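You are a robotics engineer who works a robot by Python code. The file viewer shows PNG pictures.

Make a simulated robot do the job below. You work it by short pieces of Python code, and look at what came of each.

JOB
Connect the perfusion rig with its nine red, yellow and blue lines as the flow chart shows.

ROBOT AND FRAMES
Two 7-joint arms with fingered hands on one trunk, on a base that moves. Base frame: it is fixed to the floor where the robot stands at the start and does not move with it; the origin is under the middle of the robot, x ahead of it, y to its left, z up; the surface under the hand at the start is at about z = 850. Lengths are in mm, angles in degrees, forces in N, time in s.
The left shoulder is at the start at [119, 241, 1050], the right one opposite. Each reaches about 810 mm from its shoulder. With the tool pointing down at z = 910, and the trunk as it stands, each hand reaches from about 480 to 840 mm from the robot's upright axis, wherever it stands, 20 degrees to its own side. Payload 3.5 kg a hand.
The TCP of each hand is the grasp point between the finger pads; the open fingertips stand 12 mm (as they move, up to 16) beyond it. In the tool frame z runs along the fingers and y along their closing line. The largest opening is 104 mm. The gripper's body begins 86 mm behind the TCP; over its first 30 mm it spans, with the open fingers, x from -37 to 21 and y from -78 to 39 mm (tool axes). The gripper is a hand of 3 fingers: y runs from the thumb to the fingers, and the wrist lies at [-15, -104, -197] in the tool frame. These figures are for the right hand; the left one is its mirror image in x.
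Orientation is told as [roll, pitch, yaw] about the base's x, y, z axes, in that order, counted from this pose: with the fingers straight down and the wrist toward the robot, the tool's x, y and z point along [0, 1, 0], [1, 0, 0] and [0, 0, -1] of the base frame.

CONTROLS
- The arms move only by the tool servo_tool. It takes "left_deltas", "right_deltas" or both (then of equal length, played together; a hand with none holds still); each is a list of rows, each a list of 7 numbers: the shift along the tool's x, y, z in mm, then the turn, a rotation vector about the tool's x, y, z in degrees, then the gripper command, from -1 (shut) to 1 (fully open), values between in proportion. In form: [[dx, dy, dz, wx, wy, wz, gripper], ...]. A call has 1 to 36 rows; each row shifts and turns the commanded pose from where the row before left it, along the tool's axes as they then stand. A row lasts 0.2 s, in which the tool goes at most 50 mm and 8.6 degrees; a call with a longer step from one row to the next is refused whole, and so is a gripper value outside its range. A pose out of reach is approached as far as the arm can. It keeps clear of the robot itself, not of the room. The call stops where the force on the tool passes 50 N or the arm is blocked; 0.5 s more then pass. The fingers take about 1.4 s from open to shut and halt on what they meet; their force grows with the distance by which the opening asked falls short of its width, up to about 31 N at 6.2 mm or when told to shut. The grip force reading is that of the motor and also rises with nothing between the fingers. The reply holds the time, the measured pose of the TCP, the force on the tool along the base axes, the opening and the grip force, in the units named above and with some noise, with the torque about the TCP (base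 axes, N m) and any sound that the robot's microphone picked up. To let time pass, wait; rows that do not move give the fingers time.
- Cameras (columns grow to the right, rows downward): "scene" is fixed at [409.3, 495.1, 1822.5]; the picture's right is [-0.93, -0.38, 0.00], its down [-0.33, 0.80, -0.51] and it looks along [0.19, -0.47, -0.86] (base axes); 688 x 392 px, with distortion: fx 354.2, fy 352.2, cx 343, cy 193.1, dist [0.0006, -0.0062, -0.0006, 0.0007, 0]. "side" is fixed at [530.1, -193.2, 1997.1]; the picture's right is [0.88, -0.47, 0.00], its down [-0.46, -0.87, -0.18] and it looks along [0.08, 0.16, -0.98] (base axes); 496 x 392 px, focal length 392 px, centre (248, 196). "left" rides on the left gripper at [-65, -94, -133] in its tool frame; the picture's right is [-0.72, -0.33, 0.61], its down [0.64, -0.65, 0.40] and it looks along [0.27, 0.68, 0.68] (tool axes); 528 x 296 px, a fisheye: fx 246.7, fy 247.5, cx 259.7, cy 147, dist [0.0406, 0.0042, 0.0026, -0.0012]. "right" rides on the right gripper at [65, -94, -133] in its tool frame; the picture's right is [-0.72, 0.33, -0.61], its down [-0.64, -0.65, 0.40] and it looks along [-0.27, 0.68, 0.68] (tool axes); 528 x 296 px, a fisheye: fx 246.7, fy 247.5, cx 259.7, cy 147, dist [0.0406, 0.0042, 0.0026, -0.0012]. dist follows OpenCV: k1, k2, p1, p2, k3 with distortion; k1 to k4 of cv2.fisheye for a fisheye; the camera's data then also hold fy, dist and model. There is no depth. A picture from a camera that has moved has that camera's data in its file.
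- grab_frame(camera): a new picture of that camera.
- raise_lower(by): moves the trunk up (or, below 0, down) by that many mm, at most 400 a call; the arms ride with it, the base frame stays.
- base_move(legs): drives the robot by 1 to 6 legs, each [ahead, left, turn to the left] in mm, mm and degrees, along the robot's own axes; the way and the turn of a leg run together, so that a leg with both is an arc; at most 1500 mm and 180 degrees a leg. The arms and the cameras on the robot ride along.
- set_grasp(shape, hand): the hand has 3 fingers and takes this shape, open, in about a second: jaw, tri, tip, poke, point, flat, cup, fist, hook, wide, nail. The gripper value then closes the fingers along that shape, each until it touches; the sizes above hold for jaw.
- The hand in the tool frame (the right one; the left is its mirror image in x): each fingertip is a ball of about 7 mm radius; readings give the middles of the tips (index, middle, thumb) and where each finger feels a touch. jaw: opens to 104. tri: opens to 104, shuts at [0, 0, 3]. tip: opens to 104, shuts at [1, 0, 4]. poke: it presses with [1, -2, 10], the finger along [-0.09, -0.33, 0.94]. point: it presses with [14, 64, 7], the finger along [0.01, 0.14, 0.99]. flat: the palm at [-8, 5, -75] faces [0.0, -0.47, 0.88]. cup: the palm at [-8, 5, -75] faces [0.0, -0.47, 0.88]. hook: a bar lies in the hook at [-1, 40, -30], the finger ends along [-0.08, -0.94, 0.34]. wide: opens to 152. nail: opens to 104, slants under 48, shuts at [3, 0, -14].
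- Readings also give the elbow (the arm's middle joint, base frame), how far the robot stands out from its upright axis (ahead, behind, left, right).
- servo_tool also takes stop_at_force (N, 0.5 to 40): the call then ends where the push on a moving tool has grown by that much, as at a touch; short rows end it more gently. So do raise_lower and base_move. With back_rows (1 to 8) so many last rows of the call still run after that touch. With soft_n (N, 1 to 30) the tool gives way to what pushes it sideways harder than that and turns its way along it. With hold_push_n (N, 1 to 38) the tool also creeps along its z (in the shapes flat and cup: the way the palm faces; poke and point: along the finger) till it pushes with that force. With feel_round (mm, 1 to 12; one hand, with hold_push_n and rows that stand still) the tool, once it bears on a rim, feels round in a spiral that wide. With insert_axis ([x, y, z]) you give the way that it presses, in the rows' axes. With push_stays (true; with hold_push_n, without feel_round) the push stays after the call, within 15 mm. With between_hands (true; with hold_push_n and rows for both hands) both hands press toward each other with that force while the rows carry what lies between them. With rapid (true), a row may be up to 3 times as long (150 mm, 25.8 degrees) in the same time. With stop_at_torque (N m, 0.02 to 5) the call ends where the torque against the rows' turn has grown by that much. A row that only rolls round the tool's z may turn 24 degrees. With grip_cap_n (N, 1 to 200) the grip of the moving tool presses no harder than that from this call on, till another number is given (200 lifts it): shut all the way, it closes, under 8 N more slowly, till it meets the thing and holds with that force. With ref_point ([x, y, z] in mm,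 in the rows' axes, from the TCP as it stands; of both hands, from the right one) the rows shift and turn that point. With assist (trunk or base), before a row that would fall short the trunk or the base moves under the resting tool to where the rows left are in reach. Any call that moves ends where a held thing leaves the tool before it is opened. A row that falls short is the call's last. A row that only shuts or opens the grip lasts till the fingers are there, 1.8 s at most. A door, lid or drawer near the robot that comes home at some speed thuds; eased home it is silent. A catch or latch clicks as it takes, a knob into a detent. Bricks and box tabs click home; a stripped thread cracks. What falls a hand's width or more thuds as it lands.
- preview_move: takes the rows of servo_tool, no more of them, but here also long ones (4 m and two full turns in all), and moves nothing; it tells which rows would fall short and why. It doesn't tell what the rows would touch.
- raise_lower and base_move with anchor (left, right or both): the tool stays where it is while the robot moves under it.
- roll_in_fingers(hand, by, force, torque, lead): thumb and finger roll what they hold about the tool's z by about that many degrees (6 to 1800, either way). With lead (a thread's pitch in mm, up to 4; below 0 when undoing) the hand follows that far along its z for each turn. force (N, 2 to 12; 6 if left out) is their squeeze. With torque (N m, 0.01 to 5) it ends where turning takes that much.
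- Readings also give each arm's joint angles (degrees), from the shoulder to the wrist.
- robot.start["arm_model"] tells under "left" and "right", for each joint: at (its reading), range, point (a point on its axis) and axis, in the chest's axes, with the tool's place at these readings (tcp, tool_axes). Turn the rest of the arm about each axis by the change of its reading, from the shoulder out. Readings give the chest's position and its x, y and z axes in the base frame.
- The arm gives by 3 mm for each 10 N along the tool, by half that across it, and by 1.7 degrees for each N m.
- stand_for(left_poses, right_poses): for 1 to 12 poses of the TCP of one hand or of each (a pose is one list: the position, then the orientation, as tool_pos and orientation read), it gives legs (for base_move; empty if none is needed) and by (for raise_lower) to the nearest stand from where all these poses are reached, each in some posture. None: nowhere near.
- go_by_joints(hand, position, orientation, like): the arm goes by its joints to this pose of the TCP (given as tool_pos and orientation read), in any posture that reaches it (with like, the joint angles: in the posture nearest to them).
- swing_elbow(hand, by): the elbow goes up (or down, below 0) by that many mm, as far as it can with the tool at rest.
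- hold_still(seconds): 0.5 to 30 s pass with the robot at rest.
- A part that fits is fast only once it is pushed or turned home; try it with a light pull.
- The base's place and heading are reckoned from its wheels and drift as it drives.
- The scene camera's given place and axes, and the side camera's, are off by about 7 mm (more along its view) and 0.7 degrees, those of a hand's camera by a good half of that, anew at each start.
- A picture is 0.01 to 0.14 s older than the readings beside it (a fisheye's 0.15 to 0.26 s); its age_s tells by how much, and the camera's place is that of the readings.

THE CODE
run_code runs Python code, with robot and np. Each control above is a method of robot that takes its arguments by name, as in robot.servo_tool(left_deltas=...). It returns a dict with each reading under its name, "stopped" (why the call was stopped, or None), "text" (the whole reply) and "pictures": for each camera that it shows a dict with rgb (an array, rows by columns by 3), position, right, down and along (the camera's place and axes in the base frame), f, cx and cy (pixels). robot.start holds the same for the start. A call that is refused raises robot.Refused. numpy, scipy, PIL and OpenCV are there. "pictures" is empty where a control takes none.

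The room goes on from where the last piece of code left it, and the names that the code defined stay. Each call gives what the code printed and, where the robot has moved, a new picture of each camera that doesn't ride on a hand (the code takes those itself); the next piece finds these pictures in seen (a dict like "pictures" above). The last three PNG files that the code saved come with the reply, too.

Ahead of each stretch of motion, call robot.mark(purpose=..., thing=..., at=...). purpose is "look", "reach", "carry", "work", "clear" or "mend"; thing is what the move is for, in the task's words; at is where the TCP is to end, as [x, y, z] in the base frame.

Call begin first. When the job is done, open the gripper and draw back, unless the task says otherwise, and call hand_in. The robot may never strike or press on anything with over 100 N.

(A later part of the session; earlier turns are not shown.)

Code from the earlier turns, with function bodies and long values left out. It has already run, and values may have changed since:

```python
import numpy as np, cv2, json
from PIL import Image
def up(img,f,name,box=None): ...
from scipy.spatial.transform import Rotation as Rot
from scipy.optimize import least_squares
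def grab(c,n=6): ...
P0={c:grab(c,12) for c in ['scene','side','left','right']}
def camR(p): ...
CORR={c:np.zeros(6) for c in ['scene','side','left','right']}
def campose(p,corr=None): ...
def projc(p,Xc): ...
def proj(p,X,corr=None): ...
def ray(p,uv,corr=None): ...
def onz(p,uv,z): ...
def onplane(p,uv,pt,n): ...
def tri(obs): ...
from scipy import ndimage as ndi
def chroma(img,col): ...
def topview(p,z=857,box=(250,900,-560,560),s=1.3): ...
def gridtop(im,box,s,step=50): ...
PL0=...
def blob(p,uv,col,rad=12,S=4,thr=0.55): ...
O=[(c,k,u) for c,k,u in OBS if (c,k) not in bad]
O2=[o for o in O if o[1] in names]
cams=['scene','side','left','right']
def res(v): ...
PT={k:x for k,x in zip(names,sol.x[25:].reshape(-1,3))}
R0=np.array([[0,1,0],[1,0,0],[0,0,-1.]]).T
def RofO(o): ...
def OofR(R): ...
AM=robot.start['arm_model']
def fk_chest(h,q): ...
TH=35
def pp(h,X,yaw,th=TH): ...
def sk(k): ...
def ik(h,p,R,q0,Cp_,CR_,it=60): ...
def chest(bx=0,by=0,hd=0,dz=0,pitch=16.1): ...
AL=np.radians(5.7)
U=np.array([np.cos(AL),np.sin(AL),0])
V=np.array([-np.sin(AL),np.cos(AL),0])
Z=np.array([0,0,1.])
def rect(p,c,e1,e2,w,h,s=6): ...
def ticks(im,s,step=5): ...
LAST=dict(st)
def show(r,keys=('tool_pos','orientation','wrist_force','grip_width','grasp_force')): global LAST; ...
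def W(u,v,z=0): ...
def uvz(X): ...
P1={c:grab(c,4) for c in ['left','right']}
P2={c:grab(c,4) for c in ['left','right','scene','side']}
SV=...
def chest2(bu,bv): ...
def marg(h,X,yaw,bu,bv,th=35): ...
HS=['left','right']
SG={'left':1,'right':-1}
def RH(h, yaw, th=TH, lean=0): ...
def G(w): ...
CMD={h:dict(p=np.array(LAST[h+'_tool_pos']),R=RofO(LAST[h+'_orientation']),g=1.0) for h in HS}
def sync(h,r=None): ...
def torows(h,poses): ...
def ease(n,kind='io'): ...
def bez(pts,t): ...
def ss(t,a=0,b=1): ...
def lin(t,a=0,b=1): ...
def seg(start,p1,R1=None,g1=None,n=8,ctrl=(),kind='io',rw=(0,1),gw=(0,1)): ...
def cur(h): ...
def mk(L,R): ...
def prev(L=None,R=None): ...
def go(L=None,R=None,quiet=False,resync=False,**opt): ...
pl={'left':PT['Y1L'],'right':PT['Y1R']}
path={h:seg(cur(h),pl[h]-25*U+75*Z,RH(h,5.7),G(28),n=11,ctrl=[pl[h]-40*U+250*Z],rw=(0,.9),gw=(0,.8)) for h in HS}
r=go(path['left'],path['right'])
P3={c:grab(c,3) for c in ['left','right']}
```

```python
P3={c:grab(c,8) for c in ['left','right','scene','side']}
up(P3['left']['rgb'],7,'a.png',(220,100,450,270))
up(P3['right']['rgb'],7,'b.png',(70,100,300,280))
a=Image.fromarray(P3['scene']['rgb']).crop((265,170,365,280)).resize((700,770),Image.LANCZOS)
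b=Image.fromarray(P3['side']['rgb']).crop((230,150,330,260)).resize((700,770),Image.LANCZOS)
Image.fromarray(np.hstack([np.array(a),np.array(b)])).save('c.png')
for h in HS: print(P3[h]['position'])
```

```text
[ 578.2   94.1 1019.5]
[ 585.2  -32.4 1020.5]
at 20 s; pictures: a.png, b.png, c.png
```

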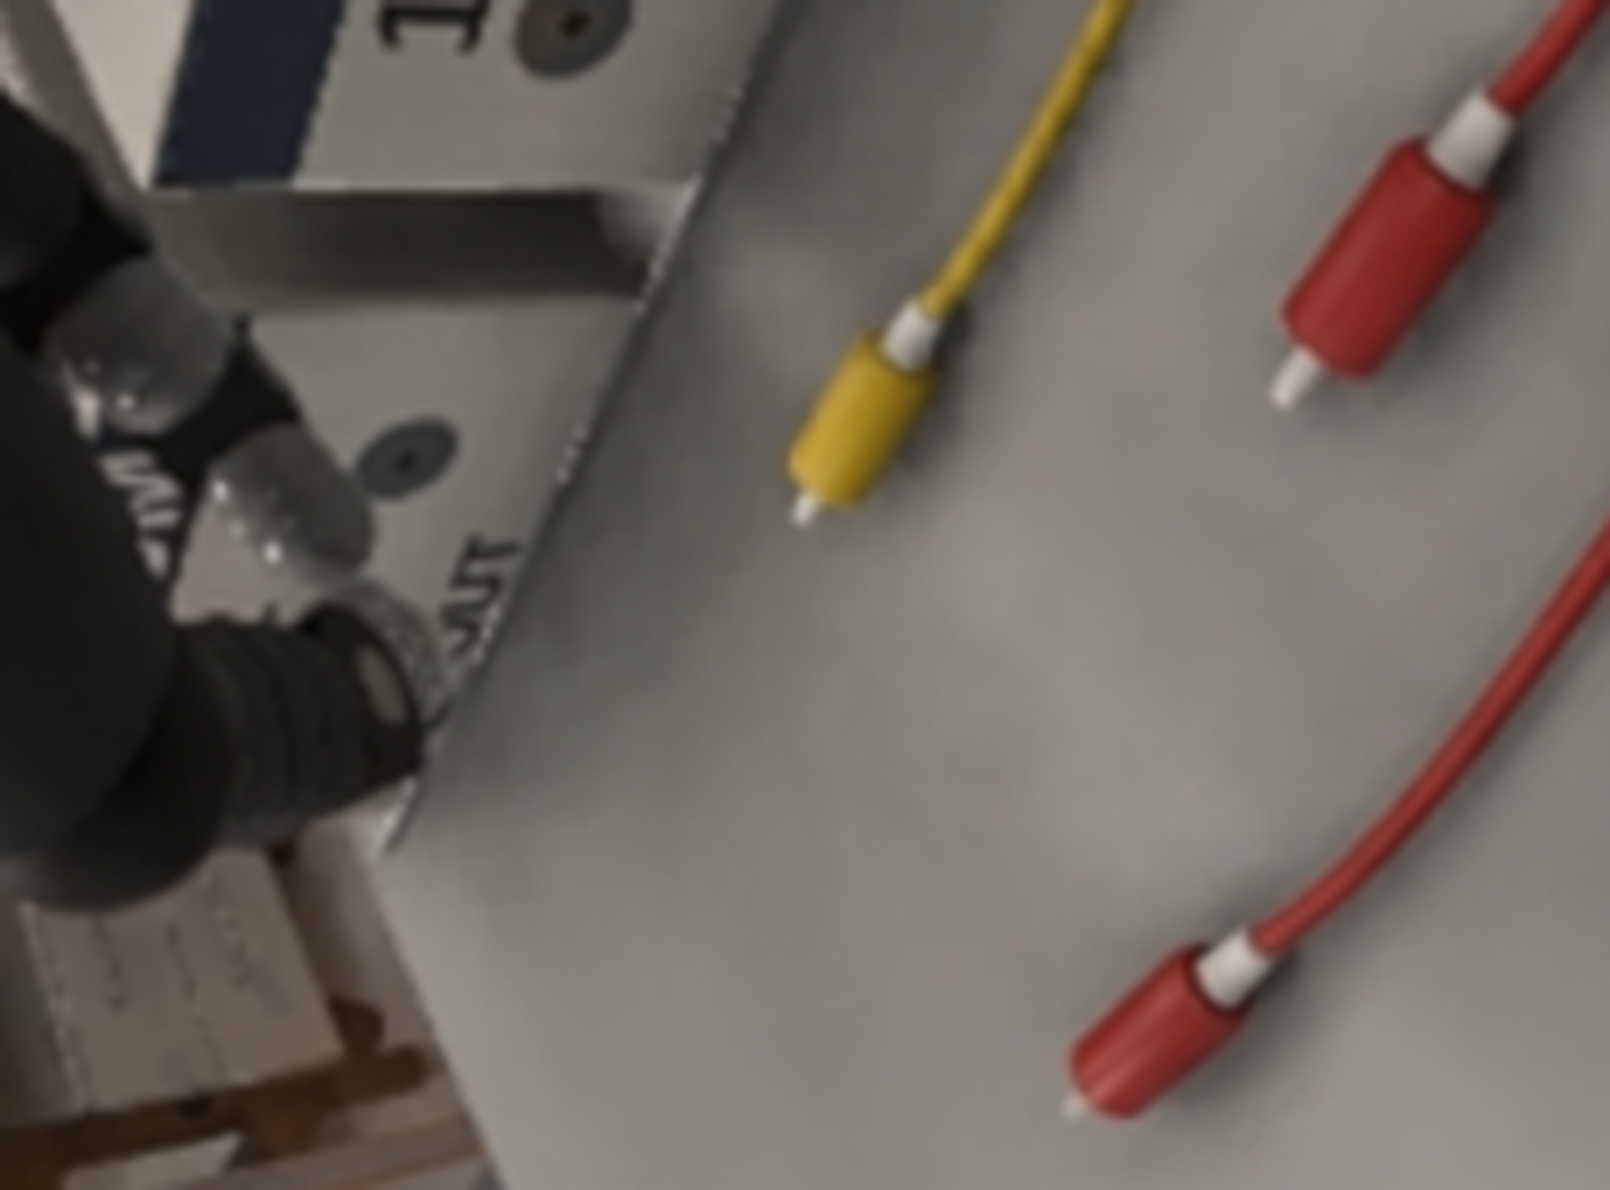

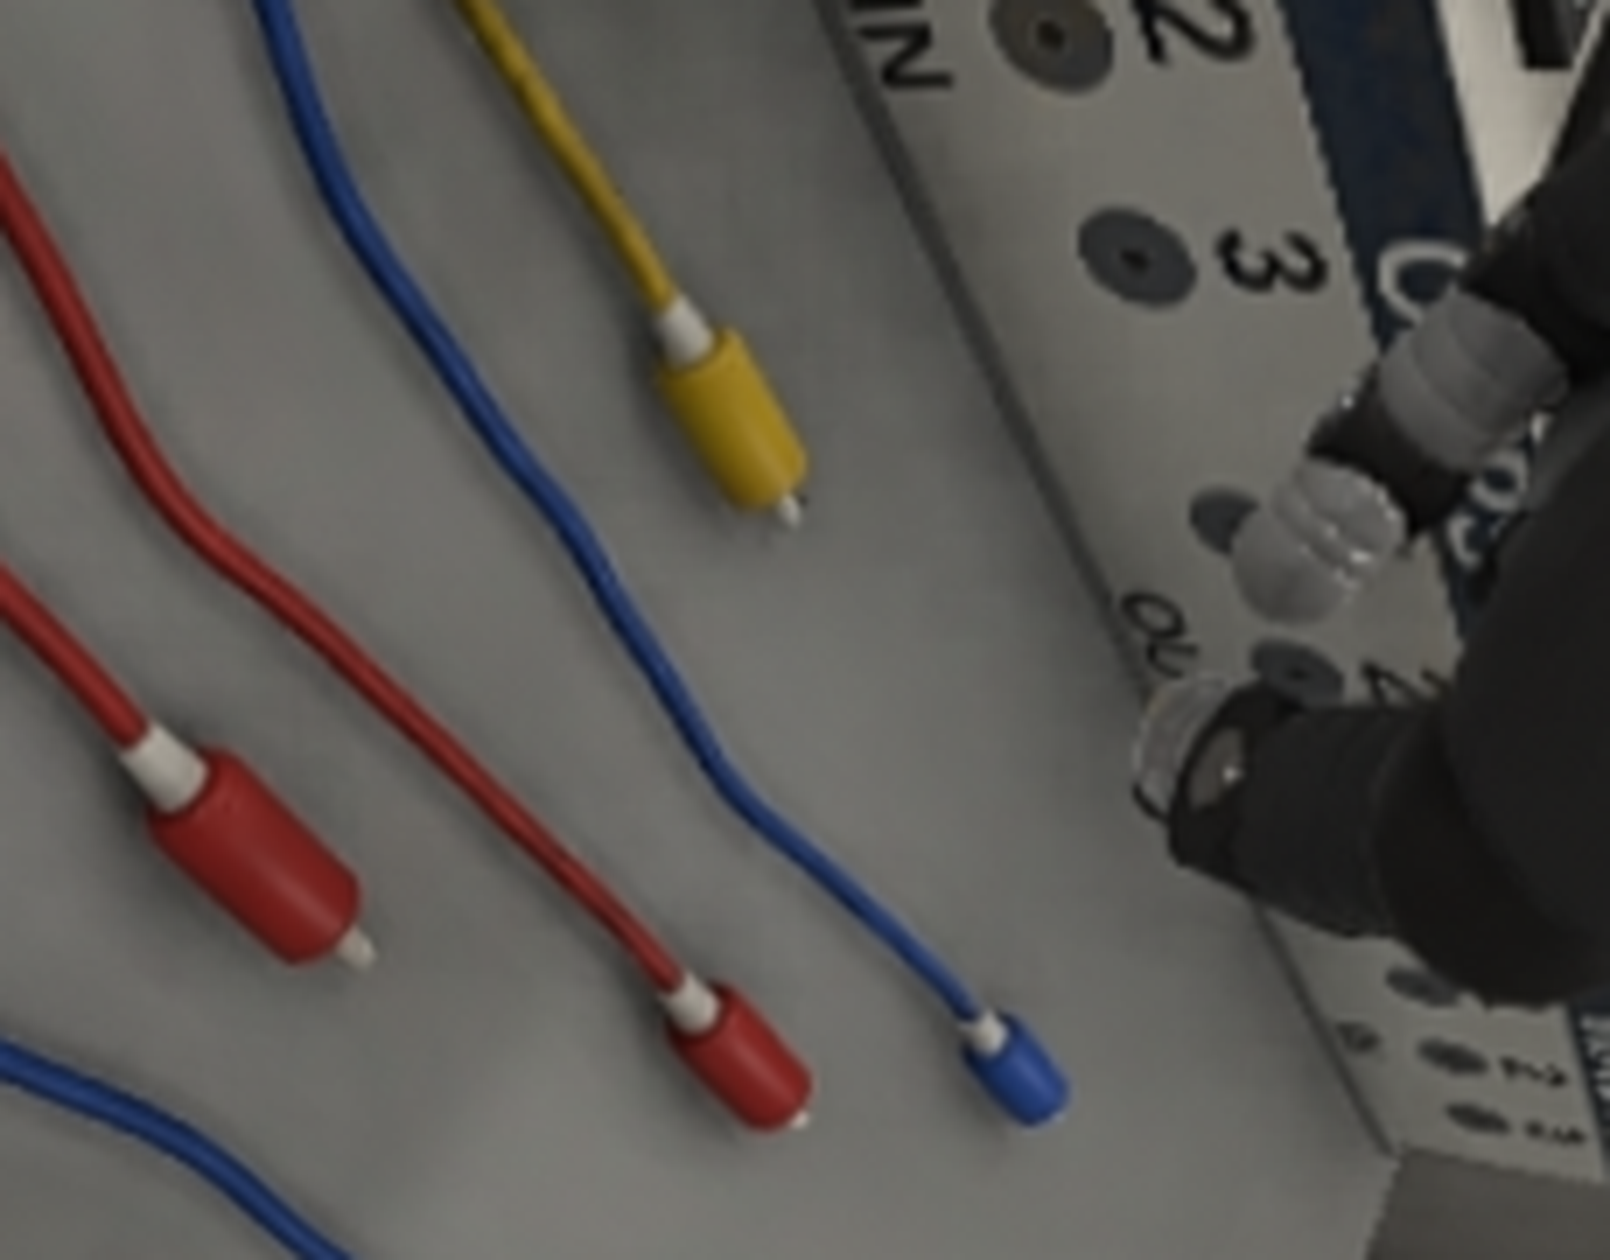

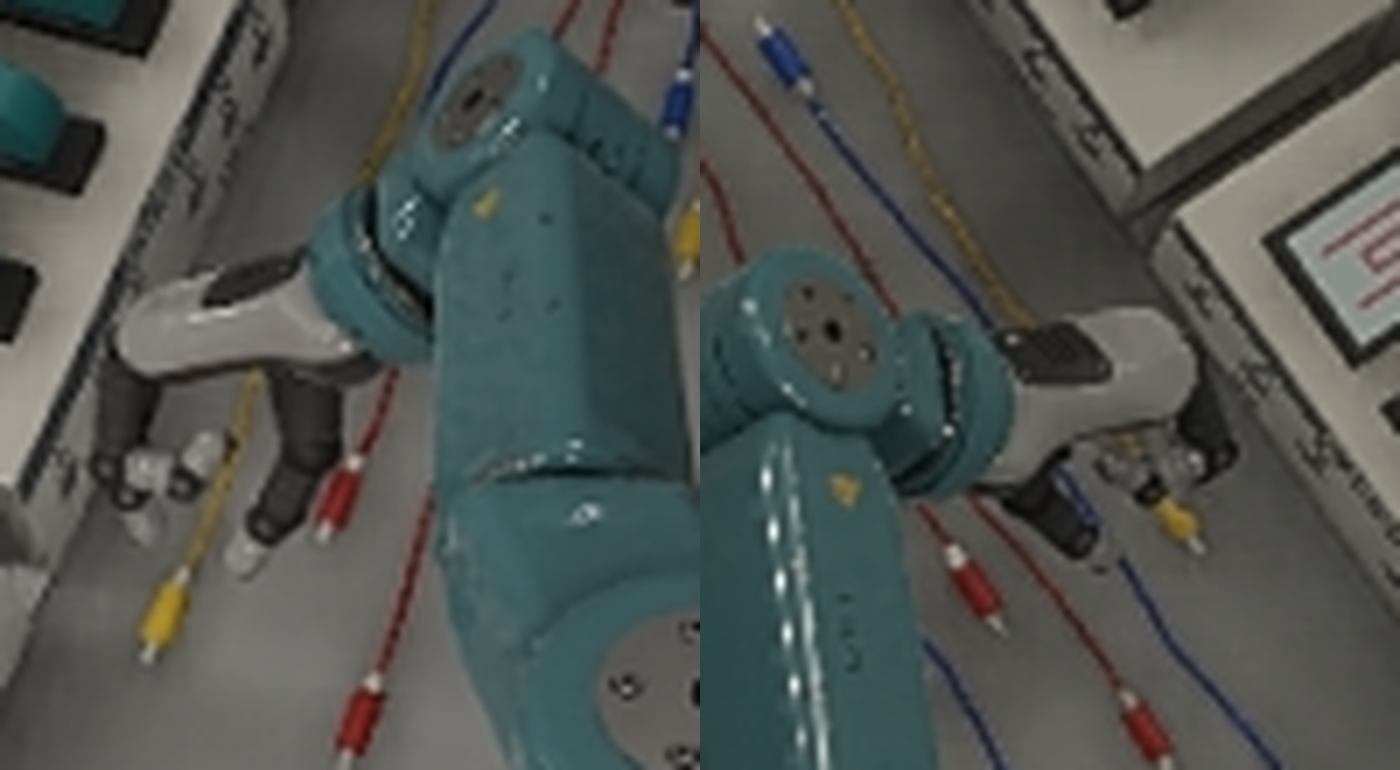

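```python
DIM=dict(L=24.,r=6.5,pl=9.5,pr0=2.2,pr1=1.9,cl=8.,cr0=3.5,cr1=2.9)
_a=np.linspace(0,2*np.pi,28,endpoint=False)
def frame_of(ax):
    ax=ax/np.linalg.norm(ax);e1=np.cross(ax,Z);e1/=np.linalg.norm(e1);return ax,e1,np.cross(ax,e1)
def circ(c,ax,s,r):
    ax,e1,e2=frame_of(ax);return c+ax*s+r*(np.outer(np.cos(_a),e1)+np.outer(np.sin(_a),e2))
def parts(c,ax,D=None):
    D=D or DIM;h=D['L']/2
    return dict(body=np.vstack([circ(c,ax,-h,D['r']-.5),circ(c,ax,-h+.6,D['r']),circ(c,ax,h-.6,D['r']),circ(c,ax,h,D['r']-.5)]),
      pin=np.vstack([circ(c,ax,h,D['pr0']),circ(c,ax,h+D['pl']-.7,D['pr1']),circ(c,ax,h+D['pl'],D['pr1']-.6)]),
      col=np.vstack([circ(c,ax,-h,D['cr0']),circ(c,ax,-h-D['cl'],D['cr1'])]),
      tube=np.vstack([circ(c,ax,-h-D['cl']+1,3.5),circ(c,ax,-h-D['cl']-25,9)]))
def cover(uv,x0,y0,w,h):
    # anti-aliased convex hull coverage by signed distance
    hl=cv2.convexHull(uv.astype(np.float32),returnPoints=False)[:,0];q=uv[hl];e=np.roll(q,-1,0)-q
    ln=np.linalg.norm(e,axis=1);ok=ln>1e-6;q=q[ok];n=np.stack([e[ok,1],-e[ok,0]],1)/ln[ok,None]
    if np.mean(np.sum((q-q.mean(0))*n,1))<0:n=-n
    S=2;xs=x0+(np.arange(w*S)+.5)/S-.5;ys=y0+(np.arange(h*S)+.5)/S-.5
    d=np.max(xs[None,:,None]*n[:,0]+ys[:,None,None]*n[:,1]-np.sum(q*n,1),2)
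    return np.clip(.5-d*S,0,1).reshape(h,S,w,S).mean((1,3))
def axis_of(yaw,pitch=0): 
    y,p_=np.radians(yaw),np.radians(pitch);return np.array([np.cos(y)*np.cos(p_),np.sin(y)*np.cos(p_),np.sin(p_)])
def lchroma(img,col):
    f=img.astype(float);r,g,b=f[...,0],f[...,1],f[...,2]
    return {'r':r-(g+b)/2,'y':(r+g)/2-b,'b':b-(r+g)/2}[col]
BLUR=dict(left=.75,right=.6,scene=.5,side=.5)
def render(p,c,ax,win,D=None):
    P_=parts(c,ax,D);cv_={k:cover(proj(p,v),*win) for k,v in P_.items()}
    o,_=campose(p);behind=(c-o)@ax>0
    if behind: b=cv_['body']*(1-cv_['col']);wv=np.maximum(cv_['col'],cv_['pin']*(1-cv_['body']))
    else: b=cv_['body']*(1-cv_['pin']);wv=np.maximum(cv_['pin'],cv_['col']*(1-cv_['body']))
    s=BLUR[p['name']];return ndi.gaussian_filter(b,s),ndi.gaussian_filter(wv,s),cv_['tube']
def window(p,c,ax,m=5):
    P_=parts(c,ax);u=proj(p,np.vstack([P_['body'],P_['pin'],P_['col']]));H,W_=p['rgb'].shape[:2]
    x0,y0=np.maximum(np.floor(u.min(0)-m),0).astype(int);x1,y1=np.minimum(np.ceil(u.max(0)+m),[W_,H]).astype(int)
    return x0,y0,x1-x0,y1-y0
def plug_res(p,col,c0,ax0,occl=None,ww=0.5):
    win=window(p,c0,ax0);x0,y0,w,h=win;cr=p['rgb'][y0:y0+h,x0:x0+w]
    ch=lchroma(cr,col);wh=cr.astype(float)[...,{'r':1,'y':2,'b':0}[col]]
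    b0,w0,t0=render(p,c0,ax0,win)
    m=(ndi.distance_transform_edt((b0+w0)<.5)<3.5)&(t0<.1)
    if occl is not None: m&=~occl[y0:y0+h,x0:x0+w]
    mw=m&(ndi.distance_transform_edt(w0<.4)<2.5)&(b0<.5)
    yy,xx=np.mgrid[:h,:w];xx=(xx-w/2)/w*2;yy=(yy-h/2)/h*2
    def f(c,ax,D=None):
        b,wv,_=render(p,c,ax,win,D)
        A=np.stack([np.ones_like(b),wv,b,b*xx,b*yy,b*xx*xx,b*xx*yy,b*yy*yy],-1)[m]
        r1=A@np.linalg.lstsq(A,ch[m],rcond=None)[0]-ch[m]
        if mw.sum()<12 or ww==0: return r1/4
        A=np.stack([np.ones_like(b),xx,yy,b,wv,wv*xx,wv*yy],-1)[mw]
        r2=A@np.linalg.lstsq(A,wh[mw],rcond=None)[0]-wh[mw]
        return np.r_[r1,ww*r2]/4
    return f
def lsq(f,x0,step,it=8):
    x=np.array(x0,float);step=np.array(step,float)*np.ones(len(x))
    for i in range(it):
        r=f(x);J=np.stack([(f(x+np.eye(len(x))[j]*step[j])-f(x-np.eye(len(x))[j]*step[j]))/2 for j in range(len(x))],1)
        w=1/np.sqrt(1+(r/2.5)**2);Jw=J*w[:,None]
        d=-np.linalg.solve(Jw.T@J+1e-3*np.eye(len(x)),Jw.T@r);d*=min(1,6/(np.abs(d).max()+1e-9));x=x+d*step
        if np.abs(d).max()<0.05: break
    return x,np.sqrt(np.mean(f(x)**2))
def fit_table(p,col,c,yaw,reseed=True):
    c=np.array(c,float)
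    if reseed:
        u=proj(p,c);rad=int(max(8,np.ptp(proj(p,parts(c,axis_of(yaw))['body']),axis=0).max()*.5+6))
        b=blob(p,u,col,rad=rad)
        if b is None: return None
        c=onz(p,b[0],c[2])
    sc=np.linalg.norm(c-p['position'])/p['f']
    for k in range(2):
        f=plug_res(p,col,c,axis_of(yaw))
        x,e=lsq(lambda x:f(np.array([x[0],x[1],c[2]]),axis_of(x[2])),[c[0],c[1],yaw],[.25*sc,.25*sc,1.5*sc]);c=np.array([x[0],x[1],c[2]]);yaw=x[2]
    return c,yaw,e
def overlay(p,items,ctr,rad=22,S=9,extra=()):
    x0,y0=int(ctr[0])-rad,int(ctr[1])-rad
    pad=cv2.copyMakeBorder(p['rgb'],200,200,200,200,cv2.BORDER_CONSTANT)
    im=cv2.resize(pad[y0+200:y0+200+2*rad,x0+200:x0+200+2*rad],None,fx=S,fy=S,interpolation=cv2.INTER_CUBIC)
    for c,ax in items:
        for k,v in parts(c,ax).items():
            if k=='tube':continue
            u=(proj(p,v)-[x0,y0]+.5)*S-.5;cv2.polylines(im,[cv2.convexHull((u*16).astype(np.int32))],True,(0,255,0),1,cv2.LINE_AA,4)
    for v in extra:
        u=(proj(p,v)-[x0,y0]+.5)*S-.5;cv2.polylines(im,[cv2.convexHull((u*16).astype(np.int32))],True,(0,255,255),1,cv2.LINE_AA,4)
    return im
YAW={k:(95.7 if k[-1]=='L' else -84.3) for k in PL0};YAW['Y3L']=135;YAW['Y3R']=-57
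ims=[];F3={}
for h,ks in [('left',['Y1L','R1L','R2L','B1L']),('right',['Y1R','R2R','R1R','B1R'])]:
    for k in ks:
        c,yaw,e=fit_table(P3[h],k[0].lower(),PT[k],YAW[k]);print(h,k,(c-PT[k]).round(1),round(yaw,1),round(e,2));F3[k]=(c,yaw)
        ims.append(overlay(P3[h],[(c,axis_of(yaw))],proj(P3[h],c),28,7))
Image.fromarray(np.vstack([np.hstack(ims[:4]),np.hstack(ims[4:])])).save('a.png')
```

```text
left Y1L [-10.1 -16.3   0. ] 94.5 1.86
left R1L [-6.1 -7.9  0. ] 93.0 2.17
left R2L [ -1.1 -16.5   0. ] 96.5 1.87
left B1L [-8.9 -3.   0. ] 95.1 2.26
right Y1R [-10.6  13.1   0. ] -84.0 1.6
right R2R [-4.  11.5  0. ] -83.6 1.99
right R1R [-6.1 19.3  0. ] -86.2 1.48
right B1R [-8.7 24.5  0. ] -83.4 0.96
at 20 s; pictures: a.png
```

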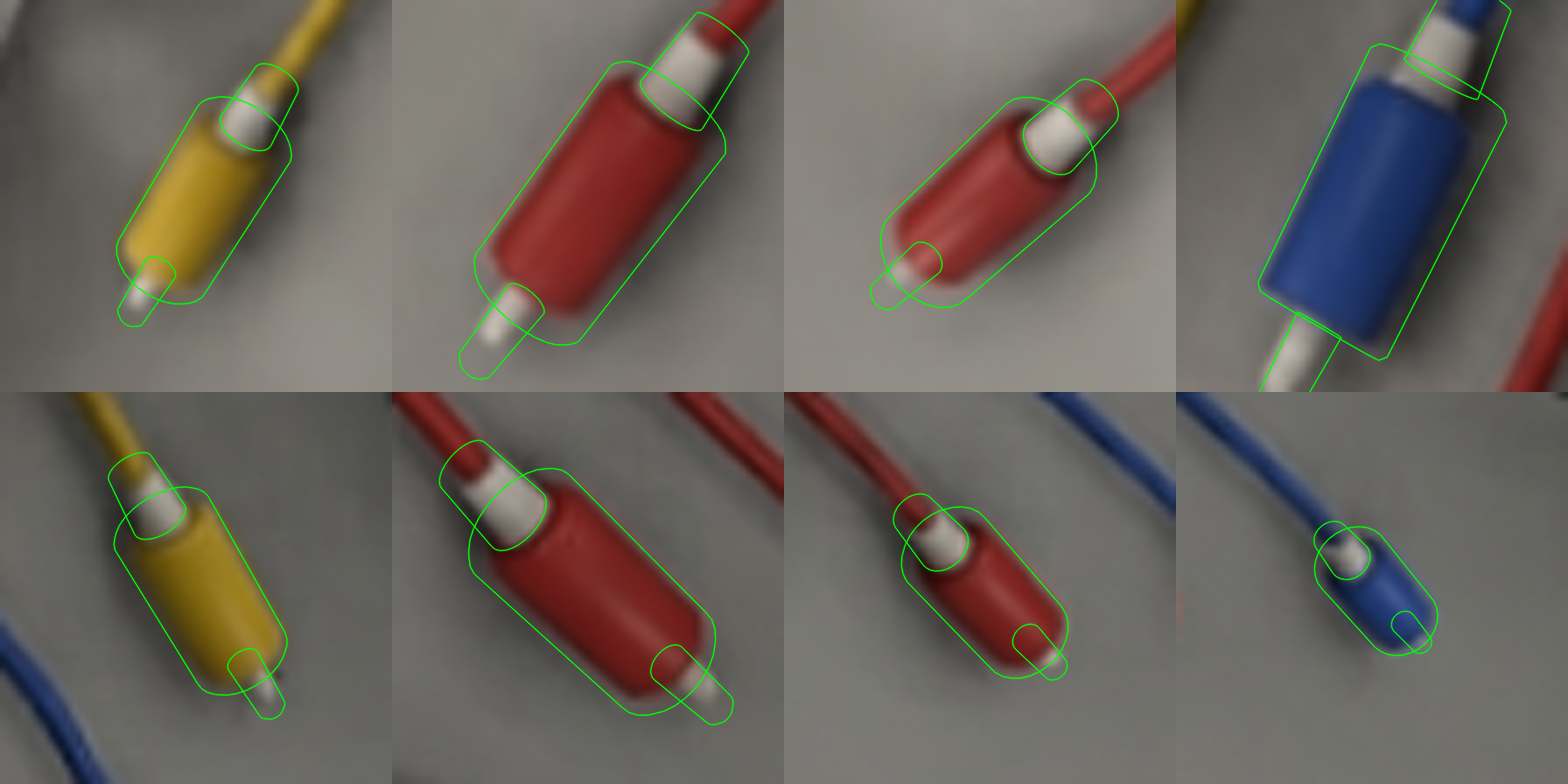

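```python
def disc_fit(p,c0,R_=9.0,search=5.0,occl=None):
    s=4;w=2*(R_+4+search)
    im=rect(p,c0,-V,-Z,w,w,s).astype(np.float32).mean(2)
    n=int((R_+3.2)*s);yy,xx=np.mgrid[-n:n+1,-n:n+1]/s;rr=np.hypot(xx,yy)
    sig=max(.4,.7*np.linalg.norm(c0-p['position'])/p['f'])
    T=(1-.5*(1-np.tanh((rr-R_)/sig))*.5-.5*(1-np.tanh((rr-2.3)/sig))*.2).astype(np.float32)
    mask=(rr<R_+3).astype(np.float32)
    cc=cv2.matchTemplate(im,T,cv2.TM_CCOEFF_NORMED,mask=mask);cc[~np.isfinite(cc)]=-1
    j,i=np.unravel_index(np.argmax(cc),cc.shape)
    if not(0<i<cc.shape[1]-1 and 0<j<cc.shape[0]-1): return None
    di=.5*(cc[j,i-1]-cc[j,i+1])/(cc[j,i-1]-2*cc[j,i]+cc[j,i+1]);dj=.5*(cc[j-1,i]-cc[j+1,i])/(cc[j-1,i]-2*cc[j,i]+cc[j+1,i])
    a=(i+di+n+.5)/s-w/2;b=(j+dj+n+.5)/s-w/2
    return proj(p,c0-V*a-Z*b),float(cc[j,i])
def inview(p,u,m=8): H,W_=p['rgb'].shape[:2];return m<u[0]<W_-m and m<u[1]<H-m
VW=[dict(p=P0[c],stand=0,obs={}) for c in cams]+[dict(p=Q[c],stand=1,obs={}) for Q in (P1,P2,P3) for c in HS]
for c,k,u in O2: VW[cams.index(c)]['obs'][k]=(u,0.3 if k in PL0 else 0.5 if k[0]!='c' else 1.0)
for c,k,u in O:
    if k in('CO3','W1','W2'): VW[3]['obs'][k]=(u,.5)
for k,v in dict(PI3=(926,66),PI2=(884,183),PI1=(844,288),M3=(778,462)).items(): VW[8]['obs'][k]=(np.array(v)/2.8-.5,.5)
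for k,v in dict(CI1=(578,1017),CI2=(616,1122),CI3=(650,1211),CO2=(713,1377),W2=(777,1531),W3=(787,1555)).items(): VW[9]['obs'][k]=((np.array(v)-[0,828.5])/2.8-.5,.6)
for k,(c,y) in F3.items():
    i=8 if k[-1]=='L' else 9;b=blob(VW[i]['p'],proj(VW[i]['p'],c),k[0].lower(),rad=26);VW[i]['obs'][k]=(b[0],.8)
for i,ks in [(4,0),(6,0),(5,1),(7,1)]:
    ks=[['Y1L','Y1R','B1L','B1R','R1L','R1R','R2L','R2R','B2L','Y2L','R3L','R3R','B3L'],['Y1L','Y1R','B1L','R1L','R1R','R2R','B2L','Y2L','R3R']][ks]
    for k in ks:
        p=VW[i]['p'];b=blob(p,proj(p,PT[k]),k[0].lower(),rad=16);VW[i]['obs'][k]=(b[0],.3)
RIG=dict(a=5.7,u=752.3,zs=905.,zp=873.,v=dict(SV))
def SK(k,rig=None):
    rig=rig or RIG;a=np.radians(rig['a']);return np.array([np.cos(a),np.sin(a),0])*rig['u']+np.array([-np.sin(a),np.cos(a),0])*rig['v'][k]+Z*rig['zs']
def viewp(vw,dv,ds):
    # picture with its reading noise dv (3 pos,3 rot) and the stand's drift ds (x,y,heading) taken out
    p=dict(vw['p']);Rs=Rot.from_euler('z',ds[2],degrees=True).as_matrix();Rv=Rot.from_rotvec(np.radians(dv[3:])).as_matrix()@Rs
    p['position']=Rs@(p['position']-[100,0,0])+[100+ds[0],ds[1],0]+dv[:3]
    for k in('right','down','along'):p[k]=Rv@p[k]
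    return p
def bundle(VW):
    ns=max(v['stand'] for v in VW);allk=sorted({k for v in VW for k in v['obs']})
    fk=[k for k in allk if k not in SV and k not in PL0];pk=[k for k in allk if k in PL0];sk_=list(SV)
    x0=np.r_[np.concatenate([CORR[c] for c in cams]),np.zeros(3*ns),np.zeros(6*len(VW)),RIG['a'],RIG['u'],RIG['zs'],RIG['zp'],[RIG['v'][k] for k in sk_],np.ravel([PT[k][:2] for k in pk]),np.ravel([PT[k] for k in fk])]
    def un(x):
        i=0;cs=x[:24].reshape(4,6);i=24;ds=np.vstack([np.zeros(3),x[i:i+3*ns].reshape(-1,3)]);i+=3*ns
        dv=x[i:i+6*len(VW)].reshape(-1,6);i+=6*len(VW)
        rig=dict(a=x[i],u=x[i+1],zs=x[i+2],zp=x[i+3],v=dict(zip(sk_,x[i+4:i+22])));i+=22
        pt={k:SK(k,rig) for k in sk_}
        for k in pk: pt[k]=np.r_[x[i:i+2],rig['zp']];i+=2
        for k in fk: pt[k]=x[i:i+3];i+=3
        return cs,ds,dv,rig,pt
    def f(x):
        cs,ds,dv,rig,pt=un(x);r=[]
        for i,c in enumerate(cams): r.append(cs[i]/(np.array([4,4,7,.4,.4,.4])*(1 if i<2 else .6)))
        r.append((ds[1:]/[5,5,.4]).ravel())
        for j,vw in enumerate(VW):
            c=vw['p']['name'];r.append(dv[j]/(np.array([1,1,1,.08,.08,.08])*(1 if c in HS else .01)))
            p=viewp(vw,dv[j],ds[vw['stand']] if c in HS else np.zeros(3));ks=list(vw['obs'])
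            r.append(((proj(p,np.array([pt[k] for k in ks]),cs[cams.index(c)])-np.array([vw['obs'][k][0] for k in ks]))/np.array([vw['obs'][k][1] for k in ks])[:,None]).ravel())
        v=np.array([rig['v'][k] for k in sk_]).reshape(6,3);d=-np.diff(v,axis=1).ravel();r.append((d-d.mean())/.03)
        g=v[:-1,2]-v[1:,0];r.append(np.array([g[1]-g[3],g[0]-g[2],g[0]-g[4]])/[.05,1.5,1.5])
        return np.concatenate(r)
    s=least_squares(f,x0,loss='soft_l1',x_scale='jac',max_nfev=30);cs,ds,dv,rig,pt=un(s.x)
    for i,c in enumerate(cams): CORR[c]=cs[i]
    RIG.update(rig);PT.update(pt)
    for j,vw in enumerate(VW):
        vw['q']=viewp(vw,dv[j],ds[vw['stand']] if vw['p']['name'] in HS else np.zeros(3))
        e=np.array([proj(vw['q'],pt[k])-o[0] for k,o in vw['obs'].items()]);print(j,vw['p']['name'],len(e),'rms',np.sqrt((e**2).mean()).round(2),'dv',dv[j].round(2))
    cov=np.linalg.pinv(s.jac.T@s.jac);print('cams',cs.round(2),'\nsd',np.sqrt(np.diag(cov))[12:24].round(2),'\nds',ds.round(2));print({k:(round(float(v),2) if k!='v' else {a:round(float(b),1) for a,b in v.items()}) for k,v in rig.items()})
    return ds
DS=bundle(VW)
```

```text
0 scene 42 rms 0.21 dv [ 0.  0. -0.  0.  0.  0.]
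1 side 40 rms 0.29 dv [ 0. -0.  0. -0. -0.  0.]
2 left 38 rms 0.24 dv [-0.4   0.33 -0.35  0.04  0.03  0.  ]
3 right 45 rms 0.24 dv [ 0.13 -0.51  0.01 -0.05 -0.02 -0.01]
4 left 13 rms 0.09 dv [-0.13  0.27 -0.45 -0.01  0.01  0.02]
5 right 9 rms 0.1 dv [-0.38  0.28  0.37  0.01  0.02  0.  ]
6 left 13 rms 0.06 dv [-0.13 -0.94  0.06 -0.03  0.01 -0.05]
7 right 9 rms 0.08 dv [ 0.34  0.26 -0.62  0.   -0.01  0.01]
8 left 8 rms 0.27 dv [ 0.5   0.02  1.38  0.01 -0.02  0.  ]
9 right 10 rms 0.19 dv [-0.08 -0.08  0.03  0.   -0.   -0.01]
cams [[-5.13  8.82 -3.39 -0.24 -0.13 -1.14]
 [ 2.99  1.97 -5.38  0.03  0.2  -0.04]
 [-1.2   4.79 -1.05 -0.66  0.34  0.18]
 [-0.53  0.25  4.1  -0.04  0.57 -0.08]] 
sd [1.76 2.67 2.18 0.17 0.13 0.14 1.74 1.83 2.4  0.14 0.15 0.15] 
ds [[ 0.    0.    0.  ]
 [ 2.14  1.02 -0.09]]
{'a': 5.93, 'u': 758.21, 'zs': 888.98, 'zp': 857.47, 'v': {'M1': 302.7, 'M2': 262.9, 'M3': 223.0, 'PI1': 139.1, 'PI2': 99.2, 'PI3': 59.3, 'PO1': -1.0, 'PO2': -40.9, 'PO3': -80.7, 'CI1': -161.3, 'CI2': -201.2, 'CI3': -241.1, 'CO1': -301.4, 'CO2': -341.3, 'CO3': -381.1, 'W1': -465.9, 'W2': -505.7, 'W3': -545.6}}
at 20 s; pictures: none, as the robot has not moved
```

```python
def setrig():
    global AL,U,V
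    AL=np.radians(RIG['a']);U=np.array([np.cos(AL),np.sin(AL),0]);V=np.array([-np.sin(AL),np.cos(AL),0])
setrig()
DIM.update(L=23,r=6.2)
fs=[];x0=[]
sel=[(8,'Y1L'),(8,'R1L'),(8,'R2L'),(8,'B1L'),(9,'Y1R'),(9,'R2R'),(9,'R1R')]
for i,k in sel:
    c,yaw,e=fit_table(VW[i]['q'],k[0].lower(),PT[k],F3[k][1],False);F3[k]=(c,yaw)
dk=['L','r','pl','pr0','pr1','cl','cr0','cr1']
for it in range(2):
    fs=[plug_res(VW[i]['q'],k[0].lower(),F3[k][0],axis_of(F3[k][1])) for i,k in sel]
    x,e=lsq(lambda x:np.concatenate([f(F3[k][0],axis_of(F3[k][1]),dict(zip(dk,x))) for f,(i,k) in zip(fs,sel)]),[DIM[k] for k in dk],.15,6)
    DIM.update(zip(dk,map(float,x)));print({k:round(v,2) for k,v in DIM.items()},e)
    ims=[]
    for i,k in sel:
        c,yaw,e=fit_table(VW[i]['q'],k[0].lower(),F3[k][0],F3[k][1],False);F3[k]=(c,yaw);print(k,(c-PT[k]).round(1),round(yaw,1),round(e,2))
        ims.append(overlay(VW[i]['q'],[(c,axis_of(yaw))],proj(VW[i]['q'],c),28,7))
ims.append(ticks(rect(VW[8]['q'],PT['PI2'],-V,-Z,28,28,14),14,1))
Image.fromarray(np.vstack([np.hstack(ims[:4]),np.hstack(ims[4:])])).save('a.png')
```

```text
{'L': 23.28, 'r': 6.28, 'pl': 9.05, 'pr0': 1.72, 'pr1': 1.58, 'cl': 11.64, 'cr0': 3.24, 'cr1': 2.58} 1.170840748814538
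Y1L [-1.2 -3.   0. ] 95.1 1.44
R1L [-0.3 -1.2  0. ] 93.4 1.77
R2L [ 0.5 -3.1  0. ] 95.8 1.38
B1L [-0.8  0.4  0. ] 95.5 1.62
Y1R [-1.5  2.3  0. ] -84.4 1.44
R2R [-0.3  1.9  0. ] -83.6 1.66
R1R [-0.6  3.9  0. ] -86.4 1.15
{'L': 23.29, 'r': 6.29, 'pl': 9.02, 'pr0': 1.68, 'pr1': 1.54, 'cl': 17.04, 'cr0': 3.23, 'cr1': 2.04} 1.544692218072587
Y1L [-1.2 -2.9  0. ] 94.8 2.59
R1L [-0.4 -1.1  0. ] 93.0 2.96
R2L [ 0.5 -3.   0. ] 95.9 2.75
B1L [-0.8  0.4  0. ] 95.4 2.75
Y1R [-1.5  2.2  0. ] -84.3 2.48
R2R [-0.2  1.8  0. ] -84.1 2.98
R1R [-0.6  3.8  0. ] -86.5 1.96
at 20 s; pictures: a.png
```

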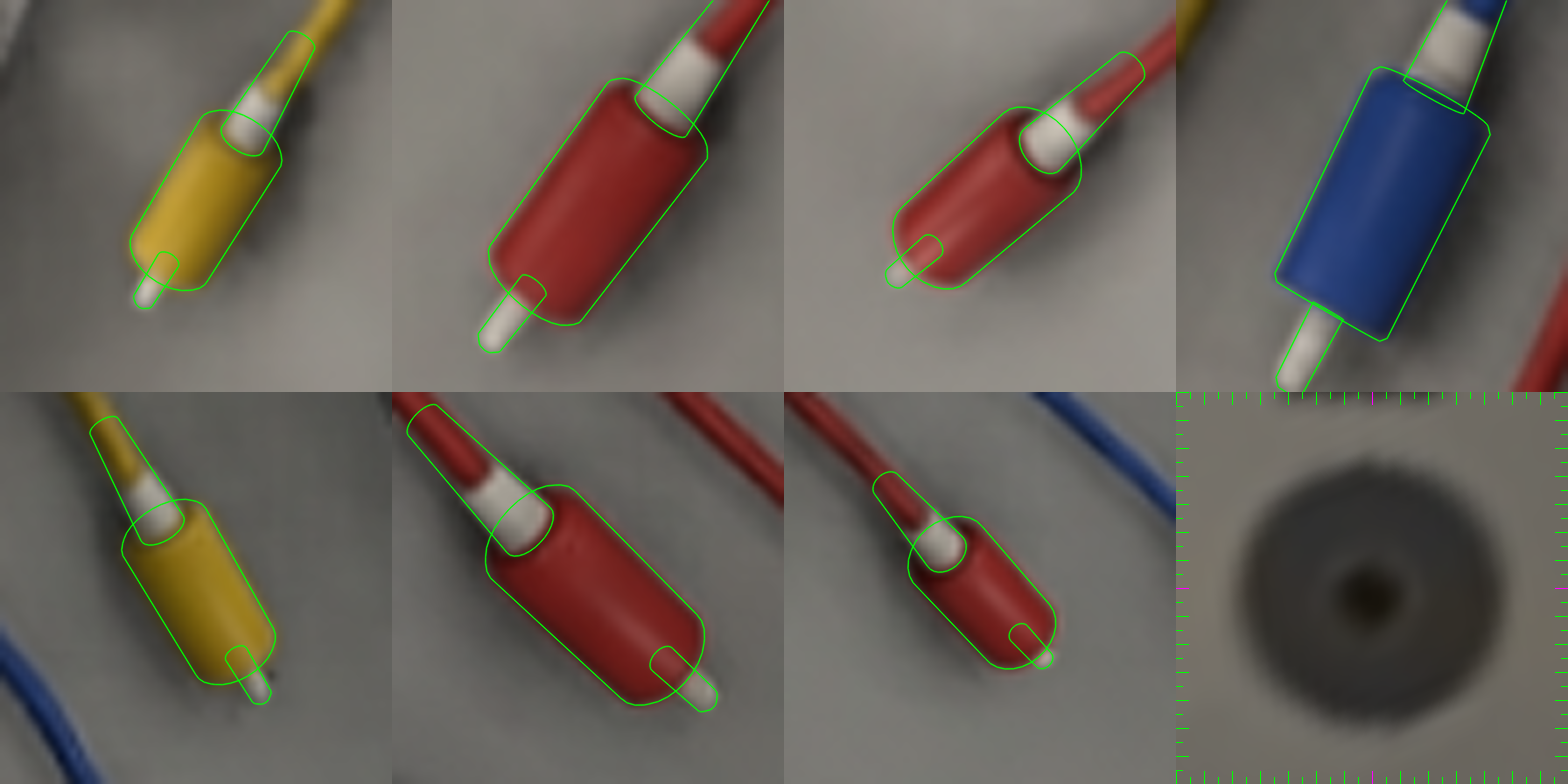

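```python
DIM.update(L=23.7,r=6.4,cl=8.,cr0=3.3,cr1=2.9,pl=9.2,pr0=1.75,pr1=1.6)
for k in F3: YAW[k]=F3[k][1]
vis_s={2:['M1','M2','M3','PI1','PI2','PI3','PO1','PO2','PO3','CI1','CI2','CI3','CO1'],3:list(SV)[:16],4:['M1','M2','M3','PI1','PI2','PI3','PO1','PO2','PO3','CI1','CI2','CI3'],8:['PI1','PI2','PI3','M3'],9:['CI1','CI2','CI3','CO2','W2','W3']}
vis_s[6]=vis_s[4]
YO={k:[] for k in PL0}
for it in range(2):
    for j,vw in enumerate(VW):
        for k in list(vw['obs']):
            if k in PL0:
                try: c,yaw,e=fit_table(vw['q'],k[0].lower(),PT[k],YAW[k],False)
                except Exception as ex: print(j,k,ex);continue
                vw['obs'][k]=(proj(vw['q'],c),.2 if j<8 else .25)
                if it==1: YO[k].append((j,round(yaw,1)))
        for k in vis_s.get(j,[]):
            d=disc_fit(vw['q'],PT[k],9.3,3)
            if d and d[1]>.6: vw['obs'][k]=(d[0],.25 if j<8 else .15 if k[0]!='W' else .4)
            else: print('no',j,k,d)
    DS=bundle(VW);setrig()
for k in PL0: print(k,uvz(PT[k]).round(1),YO[k])
def tool_of(p):
    # nominal tool pose from the picture's nominal camera pose
    s=SG[p['name']];Rc=np.array([[-0.72,-0.33*s,0.61*s],[0.64*s,-0.65,0.40],[0.27*s,0.68,0.68]]).T
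    return Rc
RCT={h:R0.T@camR(P0[h]) for h in HS};print(RCT)
for h in HS: print(RofO([35*SG[h],0,5.7]).T@camR(P3[h]))
```

```text
0 scene 42 rms 0.21 dv [ 0.  0. -0.  0.  0.  0.]
1 side 40 rms 0.29 dv [ 0. -0.  0. -0. -0.  0.]
2 left 38 rms 0.22 dv [-0.4   0.27 -0.44  0.01  0.02 -0.  ]
3 right 45 rms 0.2 dv [ 0.1  -0.53  0.18 -0.04 -0.04 -0.01]
4 left 25 rms 0.06 dv [-0.14  0.53 -0.57 -0.06  0.01  0.05]
5 right 9 rms 0.03 dv [-0.24  0.34  0.48  0.03  0.01  0.01]
6 left 25 rms 0.05 dv [-0.16 -1.25  0.06 -0.02  0.01 -0.03]
7 right 9 rms 0.03 dv [ 0.56  0.32 -1.04  0.02 -0.02  0.02]
8 left 8 rms 0.09 dv [ 0.46 -0.17  1.77  0.12  0.01 -0.01]
9 right 10 rms 0.14 dv [-0.31 -0.11  0.02 -0.05  0.02 -0.06]
cams [[-6.09  6.56 -5.1  -0.39 -0.09 -1.26]
 [ 2.16  1.01 -6.7   0.    0.23 -0.14]
 [-0.74  5.74 -2.22 -0.7   0.23  0.16]
 [-0.53 -0.35  3.62 -0.04  0.52 -0.19]] 
sd [1.66 2.6  2.19 0.15 0.1  0.12 1.69 1.79 2.39 0.13 0.12 0.13] 
ds [[ 0.    0.    0.  ]
 [ 2.58  1.2  -0.11]]
{'a': 6.0, 'u': 757.03, 'zs': 889.5, 'zp': 854.72, 'v': {'M1': 303.1, 'M2': 263.1, 'M3': 223.2, 'PI1': 138.3, 'PI2': 98.4, 'PI3': 58.4, 'PO1': -1.5, 'PO2': -41.4, 'PO3': -81.4, 'CI1': -161.5, 'CI2': -201.5, 'CI3': -241.4, 'CO1': -301.3, 'CO2': -341.3, 'CO3': -381.2, 'W1': -466.5, 'W2': -506.4, 'W3': -546.4}}
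0 scene 42 rms 0.21 dv [ 0.  0. -0.  0.  0.  0.]
1 side 40 rms 0.29 dv [ 0. -0.  0. -0. -0.  0.]
2 left 38 rms 0.22 dv [-0.42  0.26 -0.43  0.01  0.02 -0.  ]
3 right 45 rms 0.2 dv [ 0.11 -0.51  0.14 -0.04 -0.03 -0.01]
4 left 25 rms 0.06 dv [-0.13  0.53 -0.58 -0.06  0.01  0.05]
5 right 9 rms 0.03 dv [-0.24  0.36  0.5   0.03  0.01  0.01]
6 left 25 rms 0.05 dv [-0.14 -1.25  0.07 -0.02  0.01 -0.03]
7 right 9 rms 0.03 dv [ 0.57  0.33 -0.96  0.02 -0.03  0.02]
8 left 8 rms 0.08 dv [ 0.44 -0.16  1.68  0.11  0.01 -0.01]
9 right 10 rms 0.14 dv [-0.33 -0.13  0.02 -0.04  0.02 -0.05]
cams [[-6.    6.38 -5.08 -0.41 -0.09 -1.27]
 [ 2.51  1.16 -6.53  0.02  0.2  -0.14]
 [-0.7   5.89 -2.28 -0.71  0.23  0.15]
 [-0.63 -0.39  3.52 -0.04  0.51 -0.2 ]] 
sd [1.64 2.6  2.19 0.15 0.1  0.12 1.69 1.79 2.39 0.13 0.12 0.13] 
ds [[ 0.    0.    0.  ]
 [ 2.5   1.3  -0.12]]
{'a': 6.0, 'u': 756.89, 'zs': 889.38, 'zp': 854.73, 'v': {'M1': 303.2, 'M2': 263.2, 'M3': 223.3, 'PI1': 138.4, 'PI2': 98.5, 'PI3': 58.5, 'PO1': -1.4, 'PO2': -41.4, 'PO3': -81.3, 'CI1': -161.4, 'CI2': -201.4, 'CI3': -241.4, 'CO1': -301.3, 'CO2': -341.2, 'CO3': -381.2, 'W1': -466.4, 'W2': -506.4, 'W3': -546.4}}
Y1L [707.2 169.9 854.7] [(0, np.float64(94.8)), (1, np.float64(96.2)), (2, np.float64(95.7)), (3, np.float64(95.0)), (4, np.float64(94.1)), (5, np.float64(94.7)), (6, np.float64(94.8)), (7, np.float64(95.1)), (8, np.float64(95.0))]
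Y1R [ 703.7 -226.6  854.7] [(0, np.float64(-83.4)), (1, np.float64(-84.0)), (2, np.float64(-83.0)), (3, np.float64(-83.5)), (4, np.float64(-84.7)), (5, np.float64(-83.5)), (6, np.float64(-85.4)), (7, np.float64(-84.1)), (9, np.float64(-84.5))]
B1L [676.9  28.5 854.7] [(0, np.float64(96.0)), (1, np.float64(95.6)), (2, np.float64(96.2)), (3, np.float64(95.4)), (4, np.float64(95.3)), (5, np.float64(95.6)), (6, np.float64(96.1)), (7, np.float64(95.4)), (8, np.float64(95.4))]
B1R [ 677.1 -367.9  854.7] [(0, np.float64(-84.6)), (1, np.float64(-82.3)), (2, np.float64(-81.4)), (3, np.float64(-84.7)), (4, np.float64(-83.9)), (6, np.float64(-83.3)), (9, np.float64(-84.7))]
R1L [656.7 100.1 854.7] [(0, np.float64(93.6)), (1, np.float64(94.0)), (2, np.float64(94.8)), (3, np.float64(93.8)), (4, np.float64(94.5)), (5, np.float64(93.6)), (6, np.float64(94.2)), (7, np.float64(93.2)), (8, np.float64(93.4))]
R1R [ 641.7 -296.   854.7] [(0, np.float64(-87.1)), (2, np.float64(-84.4)), (3, np.float64(-86.4)), (4, np.float64(-86.0)), (5, np.float64(-85.6)), (6, np.float64(-86.9)), (7, np.float64(-85.7)), (9, np.float64(-86.5))]
R2L [616.8 188.4 854.7] [(0, np.float64(95.9)), (1, np.float64(95.8)), (2, np.float64(96.5)), (4, np.float64(96.6)), (6, np.float64(97.0)), (8, np.float64(95.8))]
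R2R [ 616.4 -207.8  854.7] [(0, np.float64(-82.7)), (1, np.float64(-83.7)), (2, np.float64(-84.4)), (3, np.float64(-82.7)), (4, np.float64(-84.0)), (5, np.float64(-84.0)), (6, np.float64(-83.8)), (7, np.float64(-83.6)), (9, np.float64(-83.7))]
B2L [ 574.6 -128.7  854.7] [(0, np.float64(101.3)), (1, np.float64(100.9)), (2, np.float64(101.2)), (3, np.float64(99.6)), (4, np.float64(101.4)), (5, np.float64(100.2)), (6, np.float64(100.8)), (7, np.float64(100.7))]
B2R [ 571.4 -523.2  854.7] [(0, np.float64(-73.0)), (1, np.float64(-79.2))]
Y2L [548.7 -65.6 854.7] [(1, np.float64(99.6)), (2, np.float64(101.2)), (3, np.float64(100.6)), (4, np.float64(100.5)), (5, np.float64(100.3)), (6, np.float64(100.2)), (7, np.float64(99.9))]
Y2R [ 521.9 -459.1  854.7] [(0, np.float64(-85.3)), (1, np.float64(-85.4)), (2, np.float64(-86.1))]
Y3L [ 467.8 -213.5  854.7] [(0, np.float64(135.5)), (2, np.float64(133.6)), (3, np.float64(133.0))]
Y3R [ 660.9 -557.9  854.7] [(0, np.float64(-62.0)), (1, np.float64(-62.7))]
R3L [502.  320.4 854.7] [(0, np.float64(96.1)), (4, np.float64(95.6)), (6, np.float64(96.1))]
R3R [502.3 -76.1 854.7] [(1, np.float64(-84.4)), (2, np.float64(-82.6)), (3, np.float64(-83.4)), (4, np.float64(-83.9)), (5, np.float64(-83.5)), (6, np.float64(-83.9)), (7, np.float64(-83.6))]
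B3L [441.4 188.1 854.7] [(0, np.float64(94.8)), (1, np.float64(94.9)), (2, np.float64(93.9)), (4, np.float64(94.2)), (6, np.float64(94.0))]
B3R [ 429.4 -207.8  854.7] [(0, np.float64(-84.5)), (2, np.float64(-85.1)), (3, np.float64(-85.2))]
{'left': array([[-0.71987748,  0.64028238,  0.26798301],
       [-0.32552164, -0.65242716,  0.68437889],
       [ 0.61303514,  0.40543468,  0.67809339]]), 'right': array([[-0.72107858, -0.6390396 , -0.26772014],
       [ 0.32544032, -0.65351543,  0.6833785 ],
       [-0.61166517,  0.40564267,  0.67920523]])}
[[-0.71916682  0.64037725  0.26965917]
 [-0.32488526 -0.65295946  0.68417359]
 [ 0.61420571  0.40442666  0.67763591]]
[[-0.71786777 -0.64042606 -0.27298411]
 [ 0.32572276 -0.65552395  0.68131713]
 [-0.61528087  0.40017847  0.67918086]]
at 20 s; pictures: none, as the robot has not moved
```

```python
CT={'left':np.array([-65,-94,-133.]),'right':np.array([65,-94,-133.])}
_r=np.array([[-0.7199,-0.6403,-0.2680],[0.3255,-0.6524,0.6844],[-0.6130,0.4054,0.6781]]);_r=(_r+RCT['right']+np.diag([-1,1,1])@RCT['left']@np.diag([-1,1,1]))/3
U_,_,V_=np.linalg.svd(_r);RCT['right']=U_@V_;RCT['left']=np.diag([-1,1,1])@RCT['right']@np.diag([-1,1,1])
def toolpose(p):
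    R=camR(p)@RCT[p['name']].T;return p['position']-R@CT[p['name']],R
def sphere(c,r=7):
    g=np.random.RandomState(0).randn(600,3);return c+r*g/np.linalg.norm(g,axis=1)[:,None]
tips3={'left':[[-0.4,20.4,3.7],[0.6,-20.9,3.4]],'right':[[-0.2,19.6,4.8],[0,-21.4,2.5]]}
tips2={'left':[[-0.1,58.5,2.4],[0.1,-60,2.2]],'right':[[-0.1,57.5,2.4],[0.2,-60.8,2.3]]}
rows=[]
for h in HS:
    ims=[]
    for p,tips in [(P3[h],tips3[h]),(P2[h],tips2[h])]:
        o,R=toolpose(p)
        for t in tips:
            c=o+R@t;q=dict(p);q['rgb']=np.clip(255*(p['rgb']/255.)**.7*1.2,0,255).astype(np.uint8);ims.append(overlay(q,[],proj(p,c),24,8,extra=[sphere(c)]))
    rows.append(np.hstack(ims));print(toolpose(P3[h])[0],OofR(toolpose(P3[h])[1]))
Image.fromarray(np.vstack(rows)).save('a.png')
```

```text
[658.87227789 232.4944953  948.16314242] [35.11937181 -0.03526683  5.71114257]
[ 691.11029724 -152.71943646  949.39274194] [-35.29569421   0.06826273   5.48908466]
at 20 s; pictures: a.png
```

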